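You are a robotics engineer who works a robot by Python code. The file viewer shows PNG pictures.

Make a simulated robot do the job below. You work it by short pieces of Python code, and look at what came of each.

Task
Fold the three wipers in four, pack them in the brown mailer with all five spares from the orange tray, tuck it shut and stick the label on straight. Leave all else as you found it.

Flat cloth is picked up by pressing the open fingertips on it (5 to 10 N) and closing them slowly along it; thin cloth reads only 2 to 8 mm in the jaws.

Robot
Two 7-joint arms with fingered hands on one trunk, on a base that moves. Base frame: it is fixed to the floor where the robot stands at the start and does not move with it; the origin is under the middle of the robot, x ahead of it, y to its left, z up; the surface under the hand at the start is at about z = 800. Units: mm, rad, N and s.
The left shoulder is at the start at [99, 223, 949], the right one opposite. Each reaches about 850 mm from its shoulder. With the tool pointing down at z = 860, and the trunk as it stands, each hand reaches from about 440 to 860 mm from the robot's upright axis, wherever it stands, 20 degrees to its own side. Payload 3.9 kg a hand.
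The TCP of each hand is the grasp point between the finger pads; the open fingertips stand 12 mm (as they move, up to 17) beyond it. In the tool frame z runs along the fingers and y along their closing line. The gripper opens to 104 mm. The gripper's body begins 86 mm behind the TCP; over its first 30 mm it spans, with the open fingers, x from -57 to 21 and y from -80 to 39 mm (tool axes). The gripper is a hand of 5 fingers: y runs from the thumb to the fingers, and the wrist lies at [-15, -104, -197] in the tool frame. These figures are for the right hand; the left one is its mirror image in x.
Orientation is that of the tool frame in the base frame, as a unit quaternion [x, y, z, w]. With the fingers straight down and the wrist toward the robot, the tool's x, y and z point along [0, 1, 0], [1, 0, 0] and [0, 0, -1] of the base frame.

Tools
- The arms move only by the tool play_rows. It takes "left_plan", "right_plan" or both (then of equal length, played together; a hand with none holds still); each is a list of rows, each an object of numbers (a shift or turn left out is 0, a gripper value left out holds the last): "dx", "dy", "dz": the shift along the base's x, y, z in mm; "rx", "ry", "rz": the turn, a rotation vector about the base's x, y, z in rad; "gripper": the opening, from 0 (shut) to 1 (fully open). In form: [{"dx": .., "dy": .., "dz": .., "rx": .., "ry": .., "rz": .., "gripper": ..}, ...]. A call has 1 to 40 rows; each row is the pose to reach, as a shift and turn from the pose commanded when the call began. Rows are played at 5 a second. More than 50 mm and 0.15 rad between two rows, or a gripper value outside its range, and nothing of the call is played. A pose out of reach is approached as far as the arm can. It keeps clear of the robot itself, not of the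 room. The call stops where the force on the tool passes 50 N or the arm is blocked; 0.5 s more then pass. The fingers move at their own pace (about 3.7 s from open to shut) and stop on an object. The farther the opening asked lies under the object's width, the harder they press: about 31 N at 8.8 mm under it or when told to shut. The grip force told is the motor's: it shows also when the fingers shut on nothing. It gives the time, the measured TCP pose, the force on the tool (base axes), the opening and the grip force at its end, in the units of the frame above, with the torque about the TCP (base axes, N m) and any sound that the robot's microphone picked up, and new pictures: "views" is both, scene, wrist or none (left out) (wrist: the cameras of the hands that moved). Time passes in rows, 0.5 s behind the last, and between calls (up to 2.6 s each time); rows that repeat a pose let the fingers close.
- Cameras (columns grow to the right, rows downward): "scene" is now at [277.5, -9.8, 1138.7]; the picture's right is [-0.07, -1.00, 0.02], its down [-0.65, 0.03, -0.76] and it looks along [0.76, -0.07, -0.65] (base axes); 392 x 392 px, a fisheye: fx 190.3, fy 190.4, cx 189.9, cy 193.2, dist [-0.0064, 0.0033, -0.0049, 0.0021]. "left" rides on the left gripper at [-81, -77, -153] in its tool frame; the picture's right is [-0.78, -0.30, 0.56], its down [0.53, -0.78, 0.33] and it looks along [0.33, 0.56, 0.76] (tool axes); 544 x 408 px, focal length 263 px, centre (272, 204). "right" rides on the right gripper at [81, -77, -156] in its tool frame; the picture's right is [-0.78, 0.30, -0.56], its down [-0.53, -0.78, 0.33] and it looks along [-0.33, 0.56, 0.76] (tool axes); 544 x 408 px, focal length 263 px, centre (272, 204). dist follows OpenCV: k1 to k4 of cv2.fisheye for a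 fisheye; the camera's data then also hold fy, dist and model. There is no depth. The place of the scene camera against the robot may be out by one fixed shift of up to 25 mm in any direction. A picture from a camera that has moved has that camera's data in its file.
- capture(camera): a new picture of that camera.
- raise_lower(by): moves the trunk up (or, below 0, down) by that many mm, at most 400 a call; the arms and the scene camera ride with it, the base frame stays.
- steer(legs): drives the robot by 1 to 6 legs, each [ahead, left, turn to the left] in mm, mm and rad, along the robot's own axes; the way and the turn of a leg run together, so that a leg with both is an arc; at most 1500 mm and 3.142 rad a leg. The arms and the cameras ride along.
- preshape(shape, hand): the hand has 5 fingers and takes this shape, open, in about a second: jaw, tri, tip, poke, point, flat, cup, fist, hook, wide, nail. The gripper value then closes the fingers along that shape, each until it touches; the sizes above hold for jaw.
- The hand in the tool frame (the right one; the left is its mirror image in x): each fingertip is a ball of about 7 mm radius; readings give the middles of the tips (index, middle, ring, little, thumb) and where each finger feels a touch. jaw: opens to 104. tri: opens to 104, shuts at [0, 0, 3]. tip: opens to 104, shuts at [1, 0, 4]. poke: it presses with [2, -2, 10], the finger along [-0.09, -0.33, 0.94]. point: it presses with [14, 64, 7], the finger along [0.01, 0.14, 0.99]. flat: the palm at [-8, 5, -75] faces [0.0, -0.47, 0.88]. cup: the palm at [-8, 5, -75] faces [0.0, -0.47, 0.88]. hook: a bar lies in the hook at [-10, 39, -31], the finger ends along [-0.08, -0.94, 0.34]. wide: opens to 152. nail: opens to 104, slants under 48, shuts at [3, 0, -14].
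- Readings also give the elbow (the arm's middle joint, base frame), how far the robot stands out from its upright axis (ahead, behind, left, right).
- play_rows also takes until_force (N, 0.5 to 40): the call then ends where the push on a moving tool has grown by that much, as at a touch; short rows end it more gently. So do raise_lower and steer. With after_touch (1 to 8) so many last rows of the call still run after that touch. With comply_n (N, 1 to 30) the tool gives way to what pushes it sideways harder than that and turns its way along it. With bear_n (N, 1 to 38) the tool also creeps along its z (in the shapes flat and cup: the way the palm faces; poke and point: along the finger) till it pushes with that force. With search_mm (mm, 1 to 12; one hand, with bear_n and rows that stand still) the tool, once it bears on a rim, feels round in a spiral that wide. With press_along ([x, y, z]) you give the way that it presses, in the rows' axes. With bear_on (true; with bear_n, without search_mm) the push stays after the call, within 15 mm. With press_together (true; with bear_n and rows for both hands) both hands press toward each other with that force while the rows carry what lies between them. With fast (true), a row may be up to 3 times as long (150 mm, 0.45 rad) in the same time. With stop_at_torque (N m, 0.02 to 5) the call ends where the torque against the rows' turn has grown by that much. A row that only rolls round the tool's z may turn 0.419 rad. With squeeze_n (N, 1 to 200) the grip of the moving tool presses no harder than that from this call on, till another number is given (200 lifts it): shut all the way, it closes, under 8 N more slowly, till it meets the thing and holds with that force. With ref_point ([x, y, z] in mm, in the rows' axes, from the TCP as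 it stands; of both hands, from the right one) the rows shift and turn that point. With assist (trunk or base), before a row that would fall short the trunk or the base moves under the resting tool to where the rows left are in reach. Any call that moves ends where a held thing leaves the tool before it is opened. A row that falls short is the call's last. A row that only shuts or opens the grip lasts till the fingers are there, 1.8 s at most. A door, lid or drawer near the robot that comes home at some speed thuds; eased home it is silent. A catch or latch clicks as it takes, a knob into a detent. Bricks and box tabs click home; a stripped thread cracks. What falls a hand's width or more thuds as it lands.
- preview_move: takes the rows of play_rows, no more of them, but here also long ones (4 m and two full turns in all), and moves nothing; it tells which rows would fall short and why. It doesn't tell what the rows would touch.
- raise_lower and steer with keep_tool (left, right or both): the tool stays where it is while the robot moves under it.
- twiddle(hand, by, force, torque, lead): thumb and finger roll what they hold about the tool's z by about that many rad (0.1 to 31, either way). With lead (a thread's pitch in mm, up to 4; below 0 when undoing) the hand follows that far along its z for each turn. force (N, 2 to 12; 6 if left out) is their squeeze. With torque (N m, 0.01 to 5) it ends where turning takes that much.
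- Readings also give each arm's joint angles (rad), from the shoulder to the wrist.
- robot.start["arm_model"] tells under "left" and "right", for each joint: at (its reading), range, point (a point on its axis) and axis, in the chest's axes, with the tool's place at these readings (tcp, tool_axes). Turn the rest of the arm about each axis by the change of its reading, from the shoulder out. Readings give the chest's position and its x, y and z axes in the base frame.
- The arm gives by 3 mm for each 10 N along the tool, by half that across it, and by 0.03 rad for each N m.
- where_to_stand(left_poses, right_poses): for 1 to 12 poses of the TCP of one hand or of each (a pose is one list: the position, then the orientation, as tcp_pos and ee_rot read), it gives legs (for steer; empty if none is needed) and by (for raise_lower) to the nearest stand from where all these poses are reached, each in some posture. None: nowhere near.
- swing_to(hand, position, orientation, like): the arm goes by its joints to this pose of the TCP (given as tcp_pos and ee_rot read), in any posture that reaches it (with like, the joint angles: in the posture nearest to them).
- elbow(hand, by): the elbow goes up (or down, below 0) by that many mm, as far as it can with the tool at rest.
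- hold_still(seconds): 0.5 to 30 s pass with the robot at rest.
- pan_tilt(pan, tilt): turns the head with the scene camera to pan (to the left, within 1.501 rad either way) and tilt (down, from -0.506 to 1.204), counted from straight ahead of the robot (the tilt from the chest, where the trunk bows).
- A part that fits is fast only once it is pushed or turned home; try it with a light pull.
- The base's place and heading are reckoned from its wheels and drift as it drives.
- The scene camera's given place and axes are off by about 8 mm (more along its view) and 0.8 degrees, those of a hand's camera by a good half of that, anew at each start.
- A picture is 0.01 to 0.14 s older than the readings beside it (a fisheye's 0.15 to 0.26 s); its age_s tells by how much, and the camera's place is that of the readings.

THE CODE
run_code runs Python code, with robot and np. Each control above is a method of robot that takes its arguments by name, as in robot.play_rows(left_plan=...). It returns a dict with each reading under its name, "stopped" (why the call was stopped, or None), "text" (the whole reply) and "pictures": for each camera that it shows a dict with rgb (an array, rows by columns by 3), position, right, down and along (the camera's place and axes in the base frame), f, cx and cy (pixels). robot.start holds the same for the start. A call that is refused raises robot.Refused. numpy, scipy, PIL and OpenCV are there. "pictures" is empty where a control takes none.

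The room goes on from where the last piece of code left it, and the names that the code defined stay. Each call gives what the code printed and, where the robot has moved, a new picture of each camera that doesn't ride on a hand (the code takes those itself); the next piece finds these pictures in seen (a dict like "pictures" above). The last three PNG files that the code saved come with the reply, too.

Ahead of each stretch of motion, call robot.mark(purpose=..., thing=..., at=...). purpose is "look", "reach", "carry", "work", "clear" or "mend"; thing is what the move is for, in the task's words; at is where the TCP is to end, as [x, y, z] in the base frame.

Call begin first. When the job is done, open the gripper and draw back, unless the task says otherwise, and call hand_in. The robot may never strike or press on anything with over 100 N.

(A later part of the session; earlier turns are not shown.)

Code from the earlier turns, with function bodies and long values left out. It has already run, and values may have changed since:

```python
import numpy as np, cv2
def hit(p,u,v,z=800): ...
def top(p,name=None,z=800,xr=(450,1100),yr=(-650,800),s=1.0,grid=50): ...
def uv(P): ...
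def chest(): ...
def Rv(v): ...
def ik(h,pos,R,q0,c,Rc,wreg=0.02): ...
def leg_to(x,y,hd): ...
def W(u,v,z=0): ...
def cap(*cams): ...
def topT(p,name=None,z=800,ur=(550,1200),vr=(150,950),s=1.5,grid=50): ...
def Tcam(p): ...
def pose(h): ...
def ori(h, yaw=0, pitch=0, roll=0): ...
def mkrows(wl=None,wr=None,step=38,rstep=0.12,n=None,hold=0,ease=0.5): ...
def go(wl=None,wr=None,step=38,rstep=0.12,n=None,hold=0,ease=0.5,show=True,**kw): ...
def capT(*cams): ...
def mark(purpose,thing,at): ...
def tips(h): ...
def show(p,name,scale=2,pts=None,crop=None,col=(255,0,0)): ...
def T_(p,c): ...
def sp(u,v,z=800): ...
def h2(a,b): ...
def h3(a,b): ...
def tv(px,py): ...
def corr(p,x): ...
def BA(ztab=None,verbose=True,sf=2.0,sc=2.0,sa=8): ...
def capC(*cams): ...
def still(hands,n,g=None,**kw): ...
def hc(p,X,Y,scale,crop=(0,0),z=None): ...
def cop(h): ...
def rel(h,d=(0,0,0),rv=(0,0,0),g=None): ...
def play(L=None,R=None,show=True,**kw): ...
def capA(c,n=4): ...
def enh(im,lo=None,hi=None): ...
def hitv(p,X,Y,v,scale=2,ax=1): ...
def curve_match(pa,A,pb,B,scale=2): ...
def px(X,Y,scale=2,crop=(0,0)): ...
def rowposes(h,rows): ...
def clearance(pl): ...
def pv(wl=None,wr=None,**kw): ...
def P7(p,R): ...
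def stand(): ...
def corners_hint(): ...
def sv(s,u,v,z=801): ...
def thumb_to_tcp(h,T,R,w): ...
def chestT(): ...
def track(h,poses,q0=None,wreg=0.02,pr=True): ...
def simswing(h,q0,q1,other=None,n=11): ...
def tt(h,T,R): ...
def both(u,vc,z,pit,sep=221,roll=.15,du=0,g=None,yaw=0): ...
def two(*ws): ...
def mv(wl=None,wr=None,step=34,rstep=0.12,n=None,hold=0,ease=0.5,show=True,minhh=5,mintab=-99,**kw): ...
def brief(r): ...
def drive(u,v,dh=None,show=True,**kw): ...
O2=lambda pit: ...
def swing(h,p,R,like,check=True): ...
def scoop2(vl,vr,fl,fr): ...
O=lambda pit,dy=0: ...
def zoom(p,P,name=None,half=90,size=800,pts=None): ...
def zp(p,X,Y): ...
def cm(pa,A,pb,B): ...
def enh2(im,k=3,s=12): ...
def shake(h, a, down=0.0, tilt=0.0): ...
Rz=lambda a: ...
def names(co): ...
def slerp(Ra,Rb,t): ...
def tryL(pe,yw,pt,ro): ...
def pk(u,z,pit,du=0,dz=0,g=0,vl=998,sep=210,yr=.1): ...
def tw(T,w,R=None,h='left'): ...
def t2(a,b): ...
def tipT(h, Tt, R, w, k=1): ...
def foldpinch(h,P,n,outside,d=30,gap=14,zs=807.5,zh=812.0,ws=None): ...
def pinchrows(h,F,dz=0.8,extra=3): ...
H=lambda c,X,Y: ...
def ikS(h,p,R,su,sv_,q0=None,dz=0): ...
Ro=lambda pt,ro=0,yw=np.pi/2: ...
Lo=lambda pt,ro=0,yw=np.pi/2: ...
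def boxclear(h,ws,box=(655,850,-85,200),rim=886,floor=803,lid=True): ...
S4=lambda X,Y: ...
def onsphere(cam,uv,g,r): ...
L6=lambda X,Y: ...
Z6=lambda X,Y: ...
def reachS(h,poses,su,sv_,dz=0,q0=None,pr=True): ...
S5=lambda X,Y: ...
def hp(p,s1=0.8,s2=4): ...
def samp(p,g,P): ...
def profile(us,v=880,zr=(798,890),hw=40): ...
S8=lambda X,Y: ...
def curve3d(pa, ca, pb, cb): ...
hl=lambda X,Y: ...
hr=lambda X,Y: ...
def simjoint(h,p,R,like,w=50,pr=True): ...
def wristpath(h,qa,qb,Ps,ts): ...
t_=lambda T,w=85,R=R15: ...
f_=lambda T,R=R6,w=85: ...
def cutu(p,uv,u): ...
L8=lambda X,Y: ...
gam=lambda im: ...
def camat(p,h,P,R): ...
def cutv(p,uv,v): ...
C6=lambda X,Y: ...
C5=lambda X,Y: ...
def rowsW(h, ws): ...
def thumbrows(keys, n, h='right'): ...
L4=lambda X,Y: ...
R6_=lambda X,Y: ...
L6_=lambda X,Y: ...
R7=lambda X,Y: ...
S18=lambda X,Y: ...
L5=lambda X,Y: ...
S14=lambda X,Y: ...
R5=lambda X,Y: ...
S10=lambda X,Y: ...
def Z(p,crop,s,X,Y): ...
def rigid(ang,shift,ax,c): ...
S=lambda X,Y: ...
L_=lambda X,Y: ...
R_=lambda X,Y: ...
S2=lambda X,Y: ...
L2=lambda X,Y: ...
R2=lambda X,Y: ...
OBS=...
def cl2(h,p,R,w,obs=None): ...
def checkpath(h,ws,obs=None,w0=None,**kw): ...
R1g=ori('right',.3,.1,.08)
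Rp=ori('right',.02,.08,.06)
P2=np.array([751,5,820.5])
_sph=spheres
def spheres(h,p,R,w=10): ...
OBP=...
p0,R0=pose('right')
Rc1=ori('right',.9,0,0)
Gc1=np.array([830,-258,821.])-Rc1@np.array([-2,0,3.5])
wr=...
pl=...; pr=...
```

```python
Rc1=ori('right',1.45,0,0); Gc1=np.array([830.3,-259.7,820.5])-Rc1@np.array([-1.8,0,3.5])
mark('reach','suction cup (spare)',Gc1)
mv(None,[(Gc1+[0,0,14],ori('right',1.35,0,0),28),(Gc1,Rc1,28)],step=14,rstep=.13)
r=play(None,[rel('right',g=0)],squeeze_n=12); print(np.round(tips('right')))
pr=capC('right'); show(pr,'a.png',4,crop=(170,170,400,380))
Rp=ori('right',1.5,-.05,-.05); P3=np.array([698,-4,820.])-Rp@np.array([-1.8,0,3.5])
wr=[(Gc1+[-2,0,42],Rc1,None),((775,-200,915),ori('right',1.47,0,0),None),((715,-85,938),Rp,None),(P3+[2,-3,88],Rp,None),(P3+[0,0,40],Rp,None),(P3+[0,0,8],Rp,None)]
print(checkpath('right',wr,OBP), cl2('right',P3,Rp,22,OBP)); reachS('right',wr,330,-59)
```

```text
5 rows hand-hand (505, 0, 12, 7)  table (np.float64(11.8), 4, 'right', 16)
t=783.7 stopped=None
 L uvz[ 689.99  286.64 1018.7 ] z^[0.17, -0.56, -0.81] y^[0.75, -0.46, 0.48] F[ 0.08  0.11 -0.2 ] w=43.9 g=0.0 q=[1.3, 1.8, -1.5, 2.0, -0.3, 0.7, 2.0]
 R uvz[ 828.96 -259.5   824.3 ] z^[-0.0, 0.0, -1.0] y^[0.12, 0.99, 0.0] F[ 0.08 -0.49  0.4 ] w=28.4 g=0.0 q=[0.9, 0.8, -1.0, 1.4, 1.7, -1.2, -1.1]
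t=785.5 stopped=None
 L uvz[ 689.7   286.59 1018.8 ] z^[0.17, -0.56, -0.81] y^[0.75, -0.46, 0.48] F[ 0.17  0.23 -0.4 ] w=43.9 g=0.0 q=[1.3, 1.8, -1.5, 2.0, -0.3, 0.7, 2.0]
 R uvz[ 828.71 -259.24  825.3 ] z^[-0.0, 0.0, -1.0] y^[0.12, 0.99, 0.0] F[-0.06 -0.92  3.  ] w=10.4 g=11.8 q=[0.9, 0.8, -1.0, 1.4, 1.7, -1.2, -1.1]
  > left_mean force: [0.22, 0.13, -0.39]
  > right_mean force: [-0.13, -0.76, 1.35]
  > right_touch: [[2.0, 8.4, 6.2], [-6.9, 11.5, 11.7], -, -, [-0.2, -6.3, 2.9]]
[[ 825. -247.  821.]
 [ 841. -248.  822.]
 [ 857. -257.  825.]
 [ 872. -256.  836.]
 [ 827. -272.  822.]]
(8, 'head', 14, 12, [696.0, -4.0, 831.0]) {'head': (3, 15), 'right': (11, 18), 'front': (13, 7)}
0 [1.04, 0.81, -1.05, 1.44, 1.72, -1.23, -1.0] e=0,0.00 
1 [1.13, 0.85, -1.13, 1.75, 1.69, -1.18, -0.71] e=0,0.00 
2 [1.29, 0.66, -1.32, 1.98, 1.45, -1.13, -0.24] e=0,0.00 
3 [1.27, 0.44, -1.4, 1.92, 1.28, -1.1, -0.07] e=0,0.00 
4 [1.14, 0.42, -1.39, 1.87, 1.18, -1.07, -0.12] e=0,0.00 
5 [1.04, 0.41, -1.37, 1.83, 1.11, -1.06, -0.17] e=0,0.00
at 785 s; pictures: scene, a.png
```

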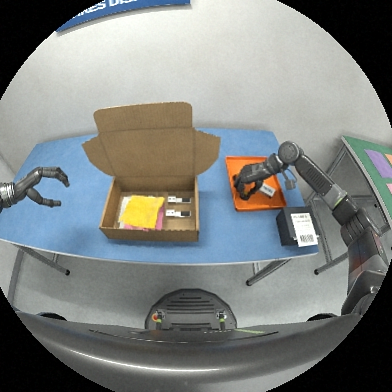

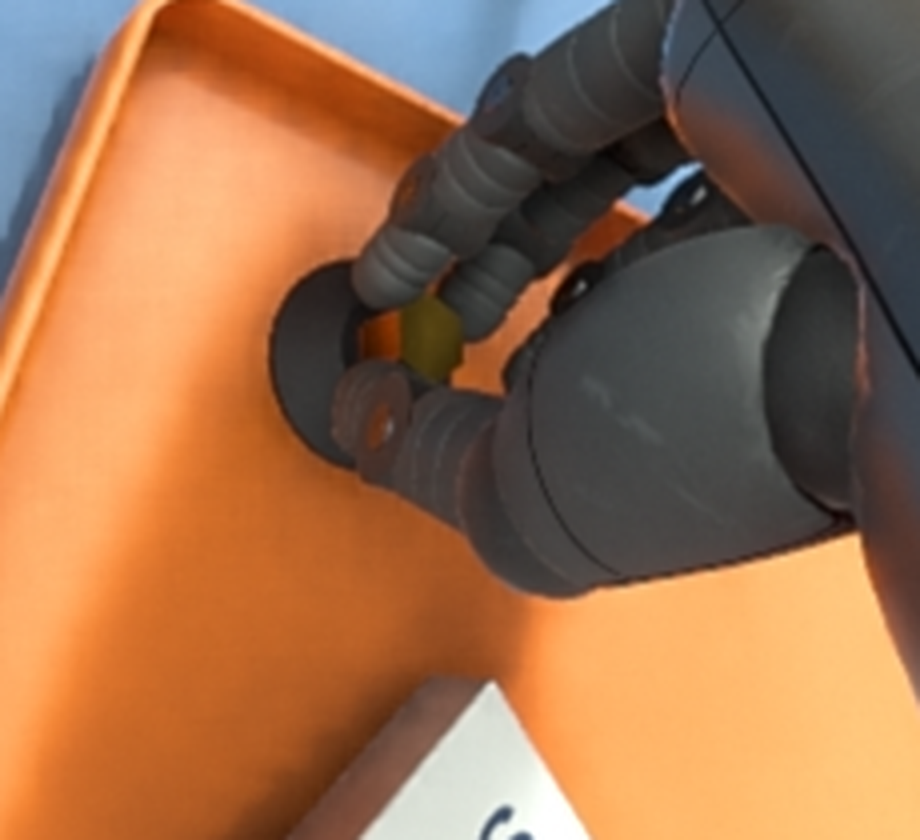

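```python
P3=np.array([696,-4,820.5])-Rp@np.array([-1.8,0,3.5])
wr=[(Gc1+[-2,0,42],Rc1,None),((775,-200,918),ori('right',1.47,0,0),None),((715,-85,940),Rp,None),(P3+[2,-3,90],Rp,None),(P3+[0,0,40],Rp,None),(P3+[0,0,9],Rp,None)]
mark('carry','suction cup (spare)',P3)
mv(None,wr,step=34)
r=play(None,[rel('right',(0,0,-d)) for d in (4,7,9,11,13)],until_force=2.0)
pl,pr=capC('left','right'); show(pr,'a.png',2); show(pl,'b.png',4,crop=(300,100,500,300))
```

```text
14 rows hand-hand (228, 10, 12, 7)  table (np.float64(20.3), 13, 'right', 12)
t=788.8 stopped=None
 L uvz[ 689.77  286.8  1018.7 ] z^[0.17, -0.56, -0.81] y^[0.75, -0.46, 0.48] F[-0.06  0.4  -0.3 ] w=43.9 g=0.0 q=[1.3, 1.8, -1.5, 2.0, -0.3, 0.7, 2.0]
 R uvz[694.05  -3.84 831.4 ] z^[0.04, -0.05, -1.0] y^[0.07, 1.0, -0.05] F[ 0.05 -0.3  -0.1 ] w=8.8 g=11.6 q=[1.0, 0.4, -1.3, 1.9, 1.1, -1.1, -0.2]
  > right_touch: [[3.6, 7.1, 4.2], [-8.0, 8.9, 5.1], -, -, [-0.7, -6.1, 3.7]]
t=790.0 stopped=stopped in row 4 (right hand): the force on the tool changed by as much as was asked; the commanded pose now lies on the row's line, as far along as the tool got
 L uvz[ 689.95  286.93 1018.6 ] z^[0.17, -0.56, -0.81] y^[0.75, -0.46, 0.48] F[ 0.05  0.31 -0.7 ] w=43.9 g=0.0 q=[1.3, 1.8, -1.5, 2.0, -0.3, 0.7, 2.0]
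 R uvz[694.18  -4.03 826.  ] z^[0.04, -0.05, -1.0] y^[0.07, 1.0, -0.05] F[ 0.19 -0.58  0.  ] w=7.0 g=12.0 q=[1.0, 0.4, -1.3, 1.8, 1.1, -1.1, -0.2]
  > right_touch: [[3.3, 7.0, 5.3], [-8.0, 7.3, 3.4], -, -, [-2.0, -6.6, 3.5]]
at 790 s; pictures: scene, a.png, b.png
```

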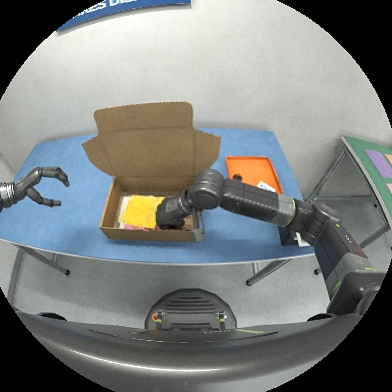

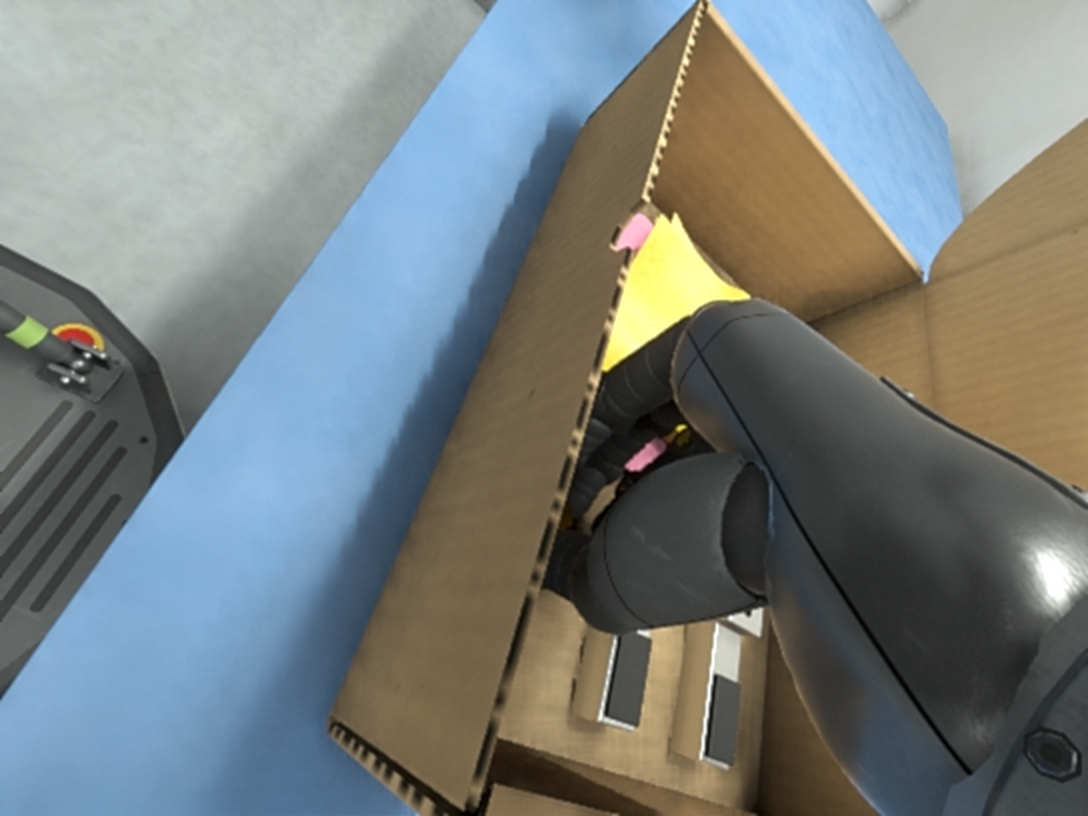

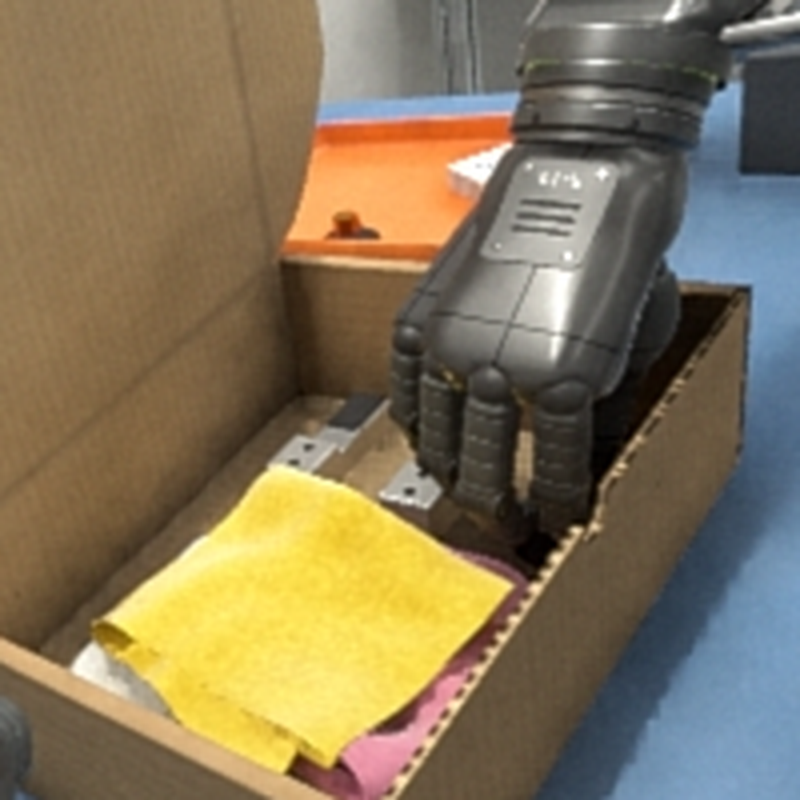

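```python
p0,R0=pose('right')
Rc2=ori('right',.8,0,0); Gc2=np.array([917,-244.5,821.5])-Rc2@np.array([-1.8,0,3.5])
mark('clear','suction cup (spare)',p0+[0,0,100])
r=play(None,[rel('right',g=22),rel('right',(0,0,6),g=22)])
wr=[(p0+[1,0,45],R0,22),((705,-15,922),R0,26),((760,-140,935),ori('right',1.25,0,0),28),((850,-240,915),ori('right',.95,0,.03),28),(Gc2+[0,0,36],Rc2,28)]
print(checkpath('right',wr),cl2('right',Gc2,Rc2,28)); reachS('right',wr+[(Gc2,Rc2)],330,-59)
if checkpath('right',wr)[0]>=8:
    mark('reach','suction cup (spare)',Gc2); mv(None,wr,step=38)
    pl,pr,ps=capC('left','right','scene')
    show(ps,'a.png',7,crop=(90,150,210,250)); top(pr,'b.png',826,(870,970),(-300,-190),6,10); show(pl,'c.png',4,crop=(300,100,500,300))
```

```text
t=791.8 stopped=None
 L uvz[ 689.77  286.8  1018.7 ] z^[0.17, -0.56, -0.81] y^[0.75, -0.46, 0.48] F[ 0.15  0.33 -0.6 ] w=43.9 g=0.0 q=[1.3, 1.8, -1.5, 2.0, -0.3, 0.7, 2.0]
 R uvz[694.11  -4.24 832.  ] z^[0.05, -0.05, -1.0] y^[0.07, 1.0, -0.05] F[ 0.06 -0.4   0.  ] w=19.9 g=0.0 q=[1.0, 0.4, -1.3, 1.9, 1.1, -1.1, -0.2]
(19, 'front', 9, 0, [694.0, -4.0, 852.0]) {'dust': (90, 0), 'printer': (118, 3), 'back': (144, 7)}
0 [1.14, 0.43, -1.37, 1.89, 1.18, -1.1, -0.11] e=0,0.00 
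1 [1.29, 0.46, -1.38, 1.91, 1.33, -1.11, -0.1] e=0,0.00 
2 [1.22, 0.8, -1.23, 1.91, 1.47, -1.08, -0.21] e=0,0.00 
3 [1.14, 0.86, -1.11, 1.61, 1.49, -1.06, -0.3] e=0,0.00 
4 [1.08, 0.69, -1.06, 1.33, 1.33, -0.99, -0.31] e=0,0.00 
5 [0.99, 0.65, -1.01, 1.28, 1.29, -0.96, -0.36] e=0,0.00 
14 rows hand-hand (230, 2, 12, 7)  table (np.float64(38.7), 0, 'right', 12)
t=795.0 stopped=None
 L uvz[ 690.57  286.83 1018.4 ] z^[0.17, -0.56, -0.81] y^[0.75, -0.46, 0.48] F[-0.06  0.4  -0.2 ] w=43.9 g=0.0 q=[1.3, 1.8, -1.5, 2.0, -0.3, 0.7, 2.0]
 R uvz[ 916.16 -242.47  860.5 ] z^[-0.01, 0.0, -1.0] y^[0.69, 0.72, -0.0] F[ 0.11 -0.69  0.4 ] w=25.2 g=0.1 q=[1.0, 0.7, -1.0, 1.3, 1.3, -1.0, -0.3]
at 795 s; pictures: scene, a.png, b.png, c.png
```

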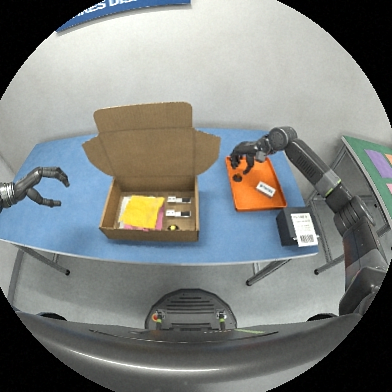

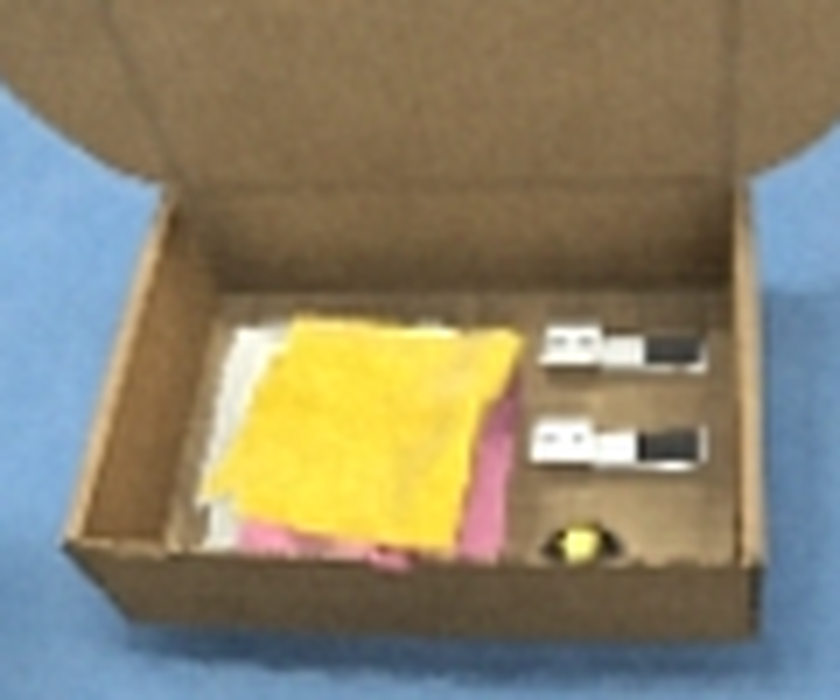

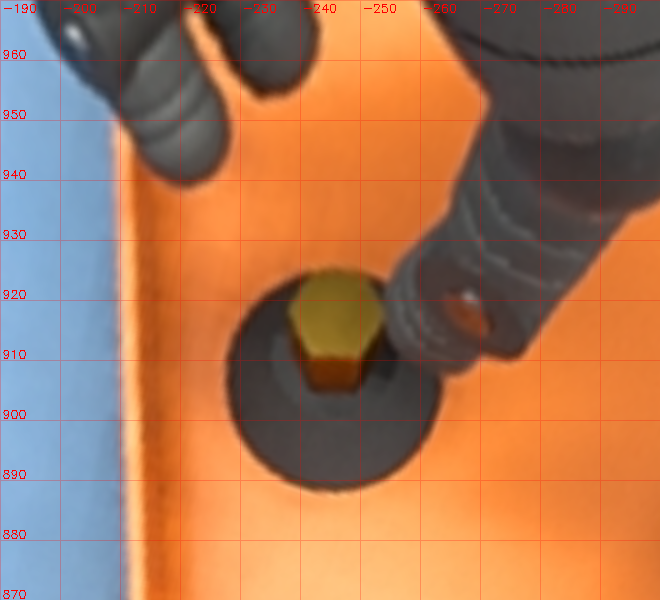

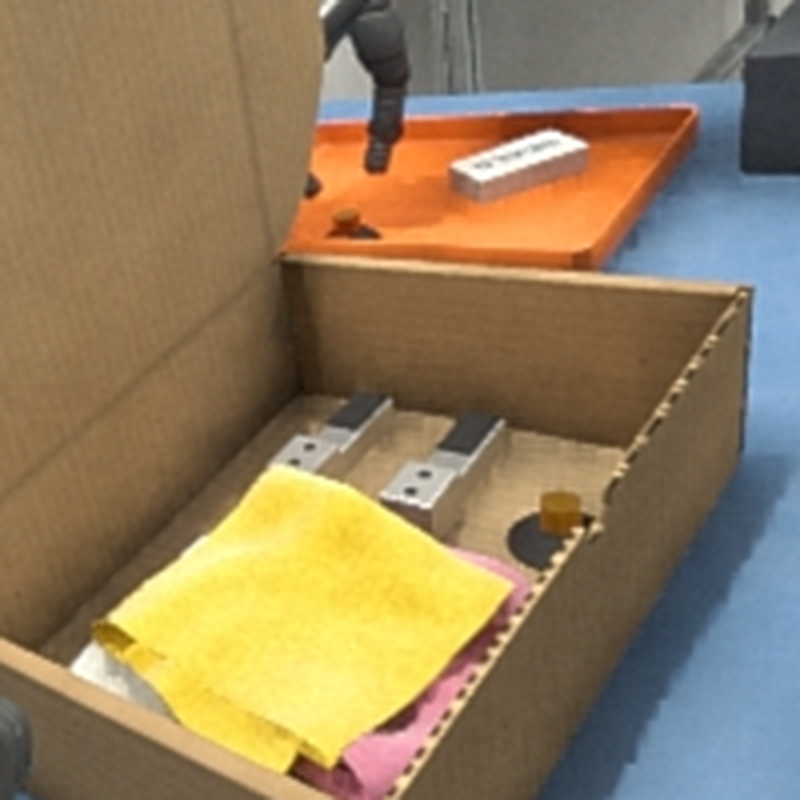

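```python
Rc2=ori('right',.72,0,0); Gc2=np.array([917.8,-245.7,822.3])-Rc2@np.array([-1.8,0,3.5])
mark('reach','suction cup (spare)',Gc2)
mv(None,[(Gc2+[0,0,14],Rc2,25),(Gc2,Rc2,25)],step=14,rstep=.13)
r=play(None,[rel('right',g=0)],squeeze_n=12); print(np.round(tips('right')))
pr=capC('right'); show(pr,'a.png',4,crop=(170,170,400,380))
Rp=ori('right',.72,0,0); P4=np.array([728,105,856.])
wr=[(Gc2+[-3,-2,42],Rc2,None),((830,-235,915),Rc2,None),((752,-110,940),Rp,None),((732,40,935),Rp,None),(P4+[0,-5,45],Rp,None),(P4+[0,0,12],Rp,None)]
print(checkpath('right',wr,OBP), cl2('right',P4,Rp,22,OBP)); reachS('right',wr,330,-59); pv(None,wr)
print(hit(*L2(560,750),835))
```

```text
3 rows hand-hand (476, 1, 19, 0)  table (np.float64(13.6), 2, 'right', 16)
t=796.0 stopped=None
 L uvz[ 690.27  286.78 1018.6 ] z^[0.17, -0.56, -0.81] y^[0.75, -0.46, 0.48] F[ 0.05  0.31 -0.3 ] w=43.9 g=0.1 q=[1.3, 1.8, -1.5, 2.0, -0.3, 0.7, 2.0]
 R uvz[ 916.29 -245.18  826.4 ] z^[0.0, -0.01, -1.0] y^[0.75, 0.66, -0.0] F[ 0.28 -0.46  0.3 ] w=24.0 g=0.1 q=[1.0, 0.7, -1.0, 1.3, 1.2, -1.0, -0.2]
t=797.3 stopped=None
 L uvz[ 690.08  286.75 1018.6 ] z^[0.17, -0.56, -0.81] y^[0.75, -0.46, 0.48] F[ 0.07  0.21 -0.2 ] w=43.9 g=0.1 q=[1.3, 1.8, -1.5, 2.0, -0.3, 0.7, 2.0]
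 R uvz[ 916.11 -245.31  826.9 ] z^[0.0, -0.01, -1.0] y^[0.75, 0.66, -0.0] F[ 0.16 -0.38  0.5 ] w=7.0 g=12.2 q=[1.0, 0.7, -1.0, 1.3, 1.2, -1.0, -0.2]
  > left_mean force: [0.14, 0.28, -0.21]
  > right_mean force: [0.17, -0.51, 0.53]
  > right_touch: [[2.7, 8.1, 4.6], [-8.4, 8.7, 4.0], -, -, [-0.4, -4.5, 2.8]]
[[ 921. -233.  822.]
 [ 932. -246.  823.]
 [ 938. -264.  827.]
 [ 951. -272.  839.]
 [ 909. -254.  824.]]
(18, 'stack', 16, 15, [728.0, 105.0, 868.0]) {'stack': (6, 16), 'front': (32, 18), 'dust': (65, 8)}
0 [1.06, 0.7, -1.04, 1.39, 1.25, -1.0, -0.17] e=0,0.00 
1 [1.11, 0.92, -1.13, 1.82, 1.22, -1.04, 0.13] e=0,0.00 
2 [1.3, 0.73, -1.36, 2.1, 0.98, -1.17, 0.69] e=0,0.00 
3 [1.43, 0.27, -1.54, 1.91, 0.87, -1.24, 1.01] e=0,0.00 
4 [1.34, 0.08, -1.56, 1.74, 0.77, -1.23, 1.03] e=0,0.00 
5 [1.23, 0.07, -1.54, 1.69, 0.68, -1.22, 0.98] e=0,0.00 
16 rows: every row is in reach || hand-hand (141, 14, 12, 7)  table (np.float64(37.0), 0, 'right', 16)
[723.88 112.03 835.  ]
at 797 s; pictures: scene, a.png
```

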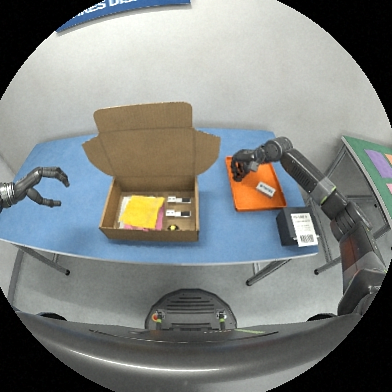

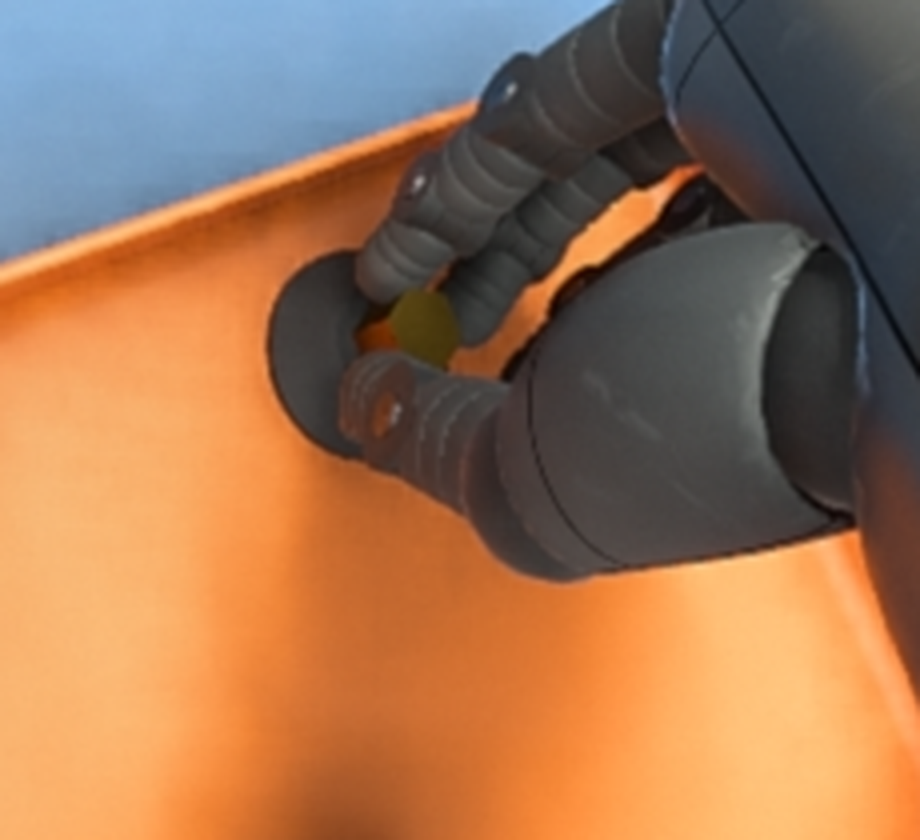

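```python
P4=np.array([729,128,851.])
wr=[(Gc2+[-3,-2,42],Rc2,None),((830,-235,915),Rc2,None),((752,-110,940),Rp,None),((732,50,935),Rp,None),(P4+[0,-5,48],Rp,None),(P4+[0,0,12],Rp,None)]
print(checkpath('right',wr,OBP))
mark('carry','suction cup (spare)',P4)
mv(None,wr,step=36)
r=play(None,[rel('right',(0,0,-d)) for d in (5,9,12,14)],until_force=1.5)
pl,pr=capC('left','right'); show(pr,'a.png',2); show(pl,'b.png',4,crop=(300,120,500,320))
```

```text
(13, 'stack', 16, 16, [729.0, 128.0, 863.0])
18 rows hand-hand (120, 15, 12, 7)  table (np.float64(35.2), 0, 'right', 16)
t=801.5 stopped=None
 L uvz[ 689.85  286.92 1018.5 ] z^[0.17, -0.56, -0.81] y^[0.75, -0.46, 0.48] F[0.17 0.23 0.1 ] w=43.9 g=0.0 q=[1.3, 1.8, -1.5, 2.0, -0.3, 0.7, 2.0]
 R uvz[728.54 128.63 862.2 ] z^[0.0, 0.0, -1.0] y^[0.75, 0.66, 0.0] F[ 0.28 -0.46  0.1 ] w=4.4 g=11.6 q=[1.0, -0.0, -1.3, 1.6, 0.5, -1.3, 0.8]
  > right_touch: [[4.4, 8.3, 4.9], [-7.7, 7.7, 3.5], -, -, [-1.2, -4.4, 2.9]]
t=802.8 stopped=None
 L uvz[ 689.85  286.92 1018.6 ] z^[0.17, -0.56, -0.81] y^[0.75, -0.46, 0.48] F[ 0.07  0.21 -0.1 ] w=43.9 g=0.0 q=[1.3, 1.8, -1.5, 2.0, -0.3, 0.7, 2.0]
 R uvz[729.39 128.36 848.3 ] z^[0.0, 0.0, -1.0] y^[0.75, 0.66, 0.0] F[ 0.29 -0.56  0.  ] w=5.3 g=12.0 q=[1.0, -0.0, -1.4, 1.6, 0.5, -1.3, 0.8]
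  > right_touch: [[3.2, 9.2, 5.4], [-7.9, 8.6, 4.0], -, -, [-0.8, -4.9, 3.1]]
at 803 s; pictures: scene, a.png, b.png
```

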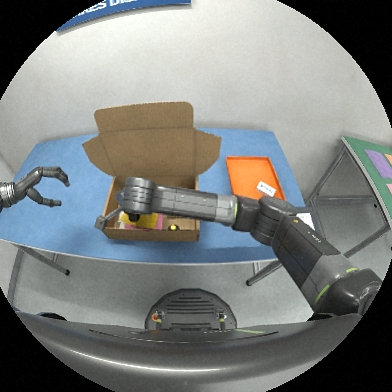

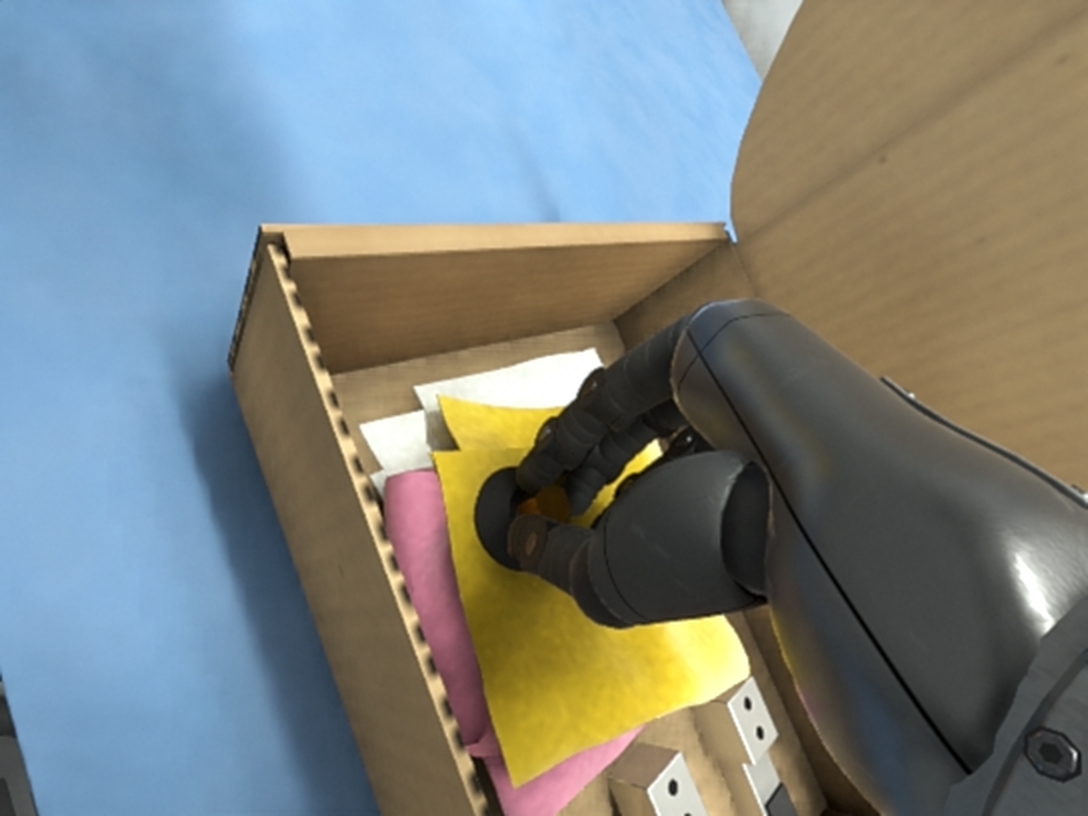

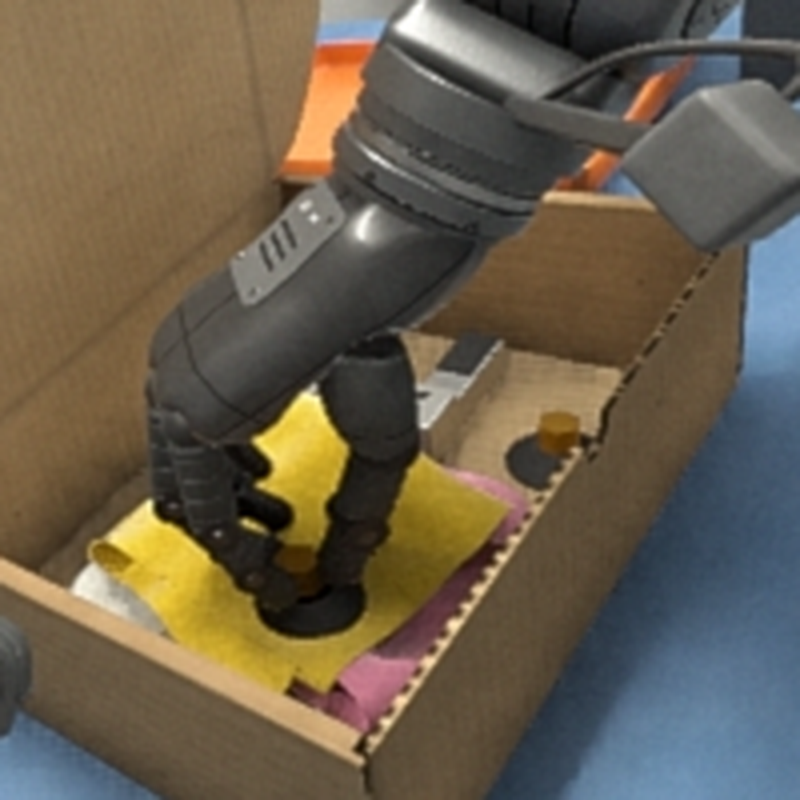

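```python
p0,R0=pose('right')
Rk=ori('right',-.65,0,0); Gk=np.array([853.2,-346,816.8])+12*Rk[:,0]
mark('clear','suction cup (spare)',p0+[0,0,80])
r=play(None,[rel('right',(0,0,-2.5)),rel('right',(0,0,-2.5),g=22),rel('right',(0,0,-2.5),g=22),rel('right',(0,0,5),g=22)])
wr=[(p0+[1,-2,45],R0,26),((740,50,935),ori('right',.5,0,0),54),((755,-130,940),ori('right',.1,0,0),54),((800,-290,920),ori('right',-.35,0,0),54),(Gk+[0,0,40],Rk,54)]
print(checkpath('right',wr),cl2('right',Gk,Rk,54)); reachS('right',wr+[(Gk,Rk)],330,-59); pv(None,wr)
if checkpath('right',wr)[0]>=8:
    mark('reach','seals carton (spare)',Gk); mv(None,wr,step=38)
    pl,pr,ps=capC('left','right','scene')
    show(ps,'a.png',7,crop=(90,150,210,250)); top(pr,'b.png',821,(790,920),(-420,-280),6,10); show(pl,'c.png',4,crop=(300,120,500,320))
```

```text
t=804.9 stopped=None
 L uvz[ 689.85  286.92 1018.6 ] z^[0.17, -0.56, -0.81] y^[0.75, -0.46, 0.48] F[ 0.23  0.44 -0.1 ] w=43.9 g=0.0 q=[1.3, 1.8, -1.5, 2.0, -0.3, 0.7, 2.0]
 R uvz[728.37 129.01 853.5 ] z^[0.0, 0.0, -1.0] y^[0.75, 0.66, 0.0] F[ 0.18 -0.48  0.2 ] w=21.8 g=0.0 q=[1.0, -0.0, -1.4, 1.6, 0.5, -1.3, 0.8]
(37, 'front', 17, 0, [729.0, 128.0, 876.0]) {'dust': (48, 0), 'printer': (49, 5), 'back': (110, 0)}
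0 [1.3, 0.01, -1.53, 1.65, 0.74, -1.24, 0.99] e=0,0.00 
1 [1.5, 0.19, -1.61, 1.87, 0.84, -1.32, 1.29] e=0,0.00 
2 [1.55, 0.65, -1.66, 2.17, 0.82, -1.43, 1.52] e=0,0.00 
3 [1.42, 0.97, -1.56, 2.09, 0.77, -1.46, 1.55] e=0,0.00 
4 [1.26, 0.85, -1.49, 1.74, 0.67, -1.45, 1.65] e=0,0.00 
5 [1.11, 0.82, -1.4, 1.68, 0.56, -1.41, 1.63] e=0,0.00 
17 rows: every row is in reach || hand-hand (117, 1, 12, 7)  table (np.float64(44.6), 16, 'right', 16)
17 rows hand-hand (117, 1, 12, 7)  table (np.float64(44.6), 16, 'right', 16)
t=808.7 stopped=None
 L uvz[ 690.29  286.68 1018.6 ] z^[0.17, -0.56, -0.81] y^[0.75, -0.46, 0.48] F[0.04 0.41 0.  ] w=43.9 g=0.1 q=[1.3, 1.8, -1.5, 2.0, -0.3, 0.7, 2.0]
 R uvz[ 861.69 -337.22  856.7 ] z^[0.0, -0.0, -1.0] y^[0.8, -0.61, 0.0] F[ 0.15 -0.28  0.1 ] w=53.6 g=0.0 q=[0.9, 0.8, -1.0, 1.8, 0.4, -1.6, 1.4]
at 809 s; pictures: scene, a.png, b.png, c.png
```

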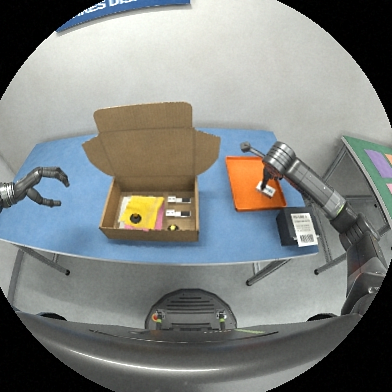

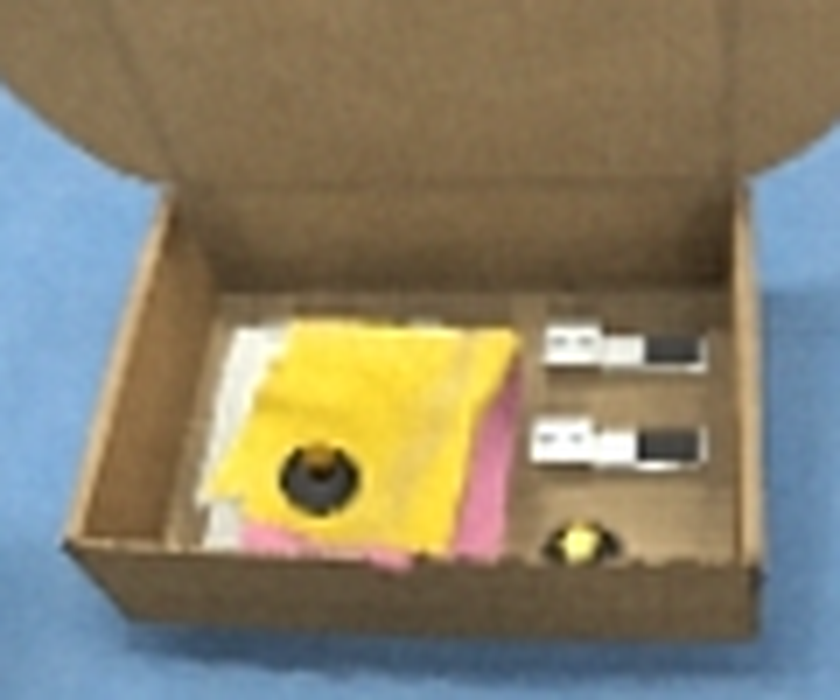

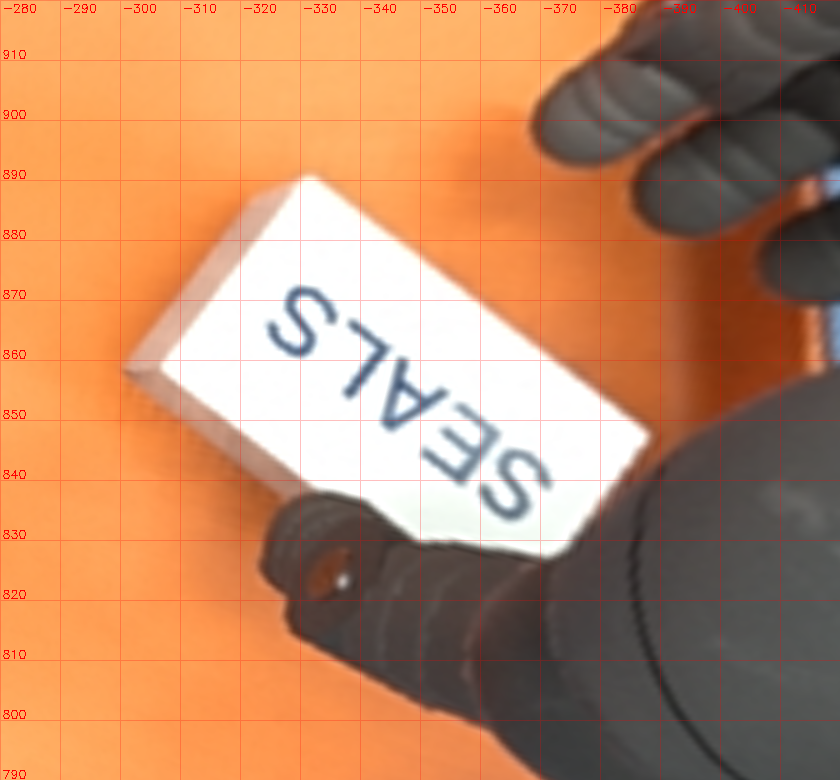

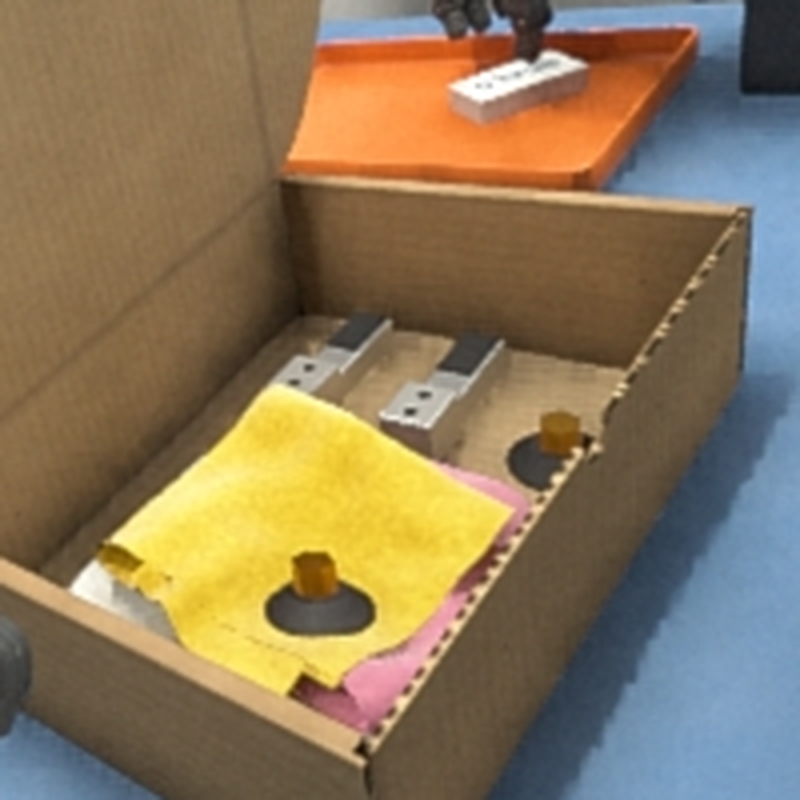

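```python
Gk=np.array([853.2,-347.7,816.8])+11*Rk[:,0]
mark('reach','seals carton (spare)',Gk)
mv(None,[(Gk+[0,0,15],Rk,54),(Gk,Rk,54)],step=14)
r=play(None,[rel('right',g=0)],squeeze_n=9); print(np.round(tips('right')))
pr=capC('right'); show(pr,'a.png',4,crop=(170,170,400,380))
Rp=ori('right',0.0,0,0); P5=np.array([782,104,840.])
wr=[(Gk+[-2,2,42],Rk,None),((805,-270,912),ori('right',-.35,0,0),None),((770,-120,938),ori('right',-.05,0,0),None),((775,40,925),Rp,None),(P5+[-1,-5,50],Rp,None),(P5+[0,0,12],Rp,None)]
print(checkpath('right',wr,OBP), cl2('right',P5,Rp,54,OBS)); reachS('right',wr,330,-59); pv(None,wr)
```

```text
4 rows hand-hand (468, 0, 19, 0)  table (np.float64(4.6), 3, 'right', 16)
t=809.9 stopped=None
 L uvz[ 689.9   286.62 1018.7 ] z^[0.17, -0.56, -0.81] y^[0.75, -0.46, 0.48] F[-0.06  0.4   0.  ] w=43.9 g=0.0 q=[1.3, 1.8, -1.5, 2.0, -0.3, 0.7, 2.0]
 R uvz[ 859.26 -339.12  817.1 ] z^[0.0, -0.0, -1.0] y^[0.8, -0.61, 0.0] F[ 0.16 -0.38  0.1 ] w=53.6 g=0.1 q=[0.8, 0.7, -1.0, 1.7, 0.4, -1.5, 1.4]
t=811.6 stopped=None
 L uvz[ 689.78  286.7  1018.7 ] z^[0.17, -0.56, -0.81] y^[0.75, -0.46, 0.48] F[-0.13  0.18  0.  ] w=43.9 g=0.1 q=[1.3, 1.8, -1.5, 2.0, -0.3, 0.7, 2.0]
 R uvz[ 859.25 -339.03  817.5 ] z^[0.0, -0.0, -1.0] y^[0.8, -0.61, 0.0] F[ 0.18 -0.48  0.2 ] w=34.7 g=8.8 q=[0.8, 0.7, -1.0, 1.7, 0.4, -1.5, 1.4]
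  > left_mean force: [0.05, 0.3, -0.03]
  > right_mean force: [0.07, -0.44, 0.3]
  > right_touch: [[6.0, 18.8, 3.7], [-11.0, 18.0, 3.5], [-27.7, 16.8, -0.3], -, [0.6, -21.3, 2.4]]
[[ 881. -349.  814.]
 [ 871. -363.  814.]
 [ 861. -374.  817.]
 [ 850. -386.  830.]
 [ 838. -322.  815.]]
(2, 'stack', 16, 16, [782.0, 104.0, 852.0]) {'back': (13, 9), 'dust': (15, 9), 'front': (59, 18)}
0 [1.15, 0.85, -1.35, 1.75, 0.61, -1.5, 1.59] e=0,0.00 
1 [1.4, 0.89, -1.56, 2.06, 0.74, -1.49, 1.58] e=0,0.00 
2 [1.61, 0.55, -1.73, 2.09, 0.85, -1.49, 1.68] e=0,0.00 
3 [1.6, 0.05, -1.74, 1.7, 0.9, -1.49, 1.75] e=0,0.00 
4 [1.44, -0.12, -1.68, 1.46, 0.77, -1.5, 1.66] e=0,0.00 
5 [1.29, -0.13, -1.64, 1.39, 0.62, -1.5, 1.61] e=0,0.00 
17 rows: every row is in reach || hand-hand (44, 16, 12, 0)  table (np.float64(26.8), 0, 'right', 16)
at 812 s; pictures: scene, a.png
```

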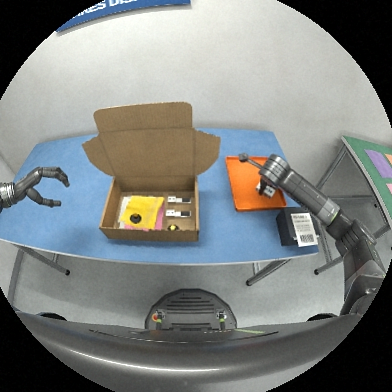

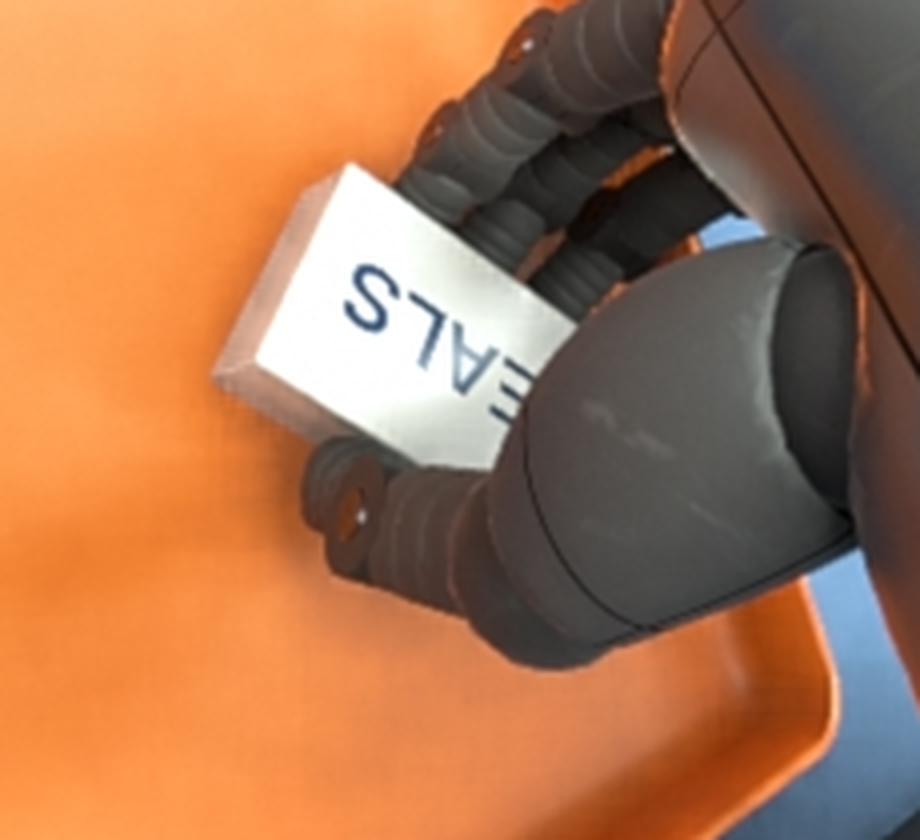

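```python
Rp=ori('right',0.1,0,0); P5=np.array([780,103,840.])
wr=[(Gk+[-2,2,42],Rk,None),((805,-270,912),ori('right',-.35,0,0),None),((770,-120,938),ori('right',0,0,0),None),((774,40,925),Rp,None),(P5+[-1,-5,50],Rp,None),(P5+[0,0,12],Rp,None)]
mark('carry','seals carton (spare)',P5)
mv(None,wr,step=36)
r=play(None,[rel('right',(0,0,-d)) for d in (5,9,12,15)],until_force=1.5)
pl,pr=capC('left','right'); show(pr,'a.png',2); show(pl,'b.png',4,crop=(300,120,500,320))
```

```text
18 rows hand-hand (56, 17, 12, 0)  table (np.float64(25.5), 0, 'right', 16)
t=815.6 stopped=None
 L uvz[ 690.06  286.85 1018.4 ] z^[0.17, -0.56, -0.81] y^[0.75, -0.46, 0.48] F[-0.23  0.17  0.1 ] w=43.9 g=0.1 q=[1.3, 1.8, -1.5, 2.0, -0.3, 0.7, 2.0]
 R uvz[780.   103.72 851.5 ] z^[-0.01, -0.0, -1.0] y^[0.99, 0.1, -0.01] F[ 0.26 -0.36 -0.1 ] w=34.2 g=9.1 q=[1.2, -0.1, -1.5, 1.4, 0.5, -1.5, 1.5]
  > right_touch: [[5.3, 19.0, 4.2], [-11.2, 18.1, 3.8], [-28.0, 17.1, -0.5], -, [0.2, -21.3, 3.0]]
t=817.0 stopped=None
 L uvz[ 690.06  286.85 1018.5 ] z^[0.17, -0.56, -0.81] y^[0.75, -0.46, 0.48] F[-0.23  0.17  0.1 ] w=43.9 g=0.0 q=[1.3, 1.8, -1.5, 2.0, -0.3, 0.7, 2.0]
 R uvz[779.91 103.6  836.2 ] z^[-0.01, -0.0, -1.0] y^[0.99, 0.1, -0.01] F[ 0.37 -0.45  0.3 ] w=34.2 g=8.9 q=[1.2, -0.1, -1.6, 1.4, 0.5, -1.5, 1.5]
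  > right_touch: [[5.9, 18.3, 3.9], [-11.0, 18.0, 3.9], [-27.9, 17.3, 0.6], -, [0.4, -21.0, 3.4]]
at 817 s; pictures: scene, a.png, b.png
```

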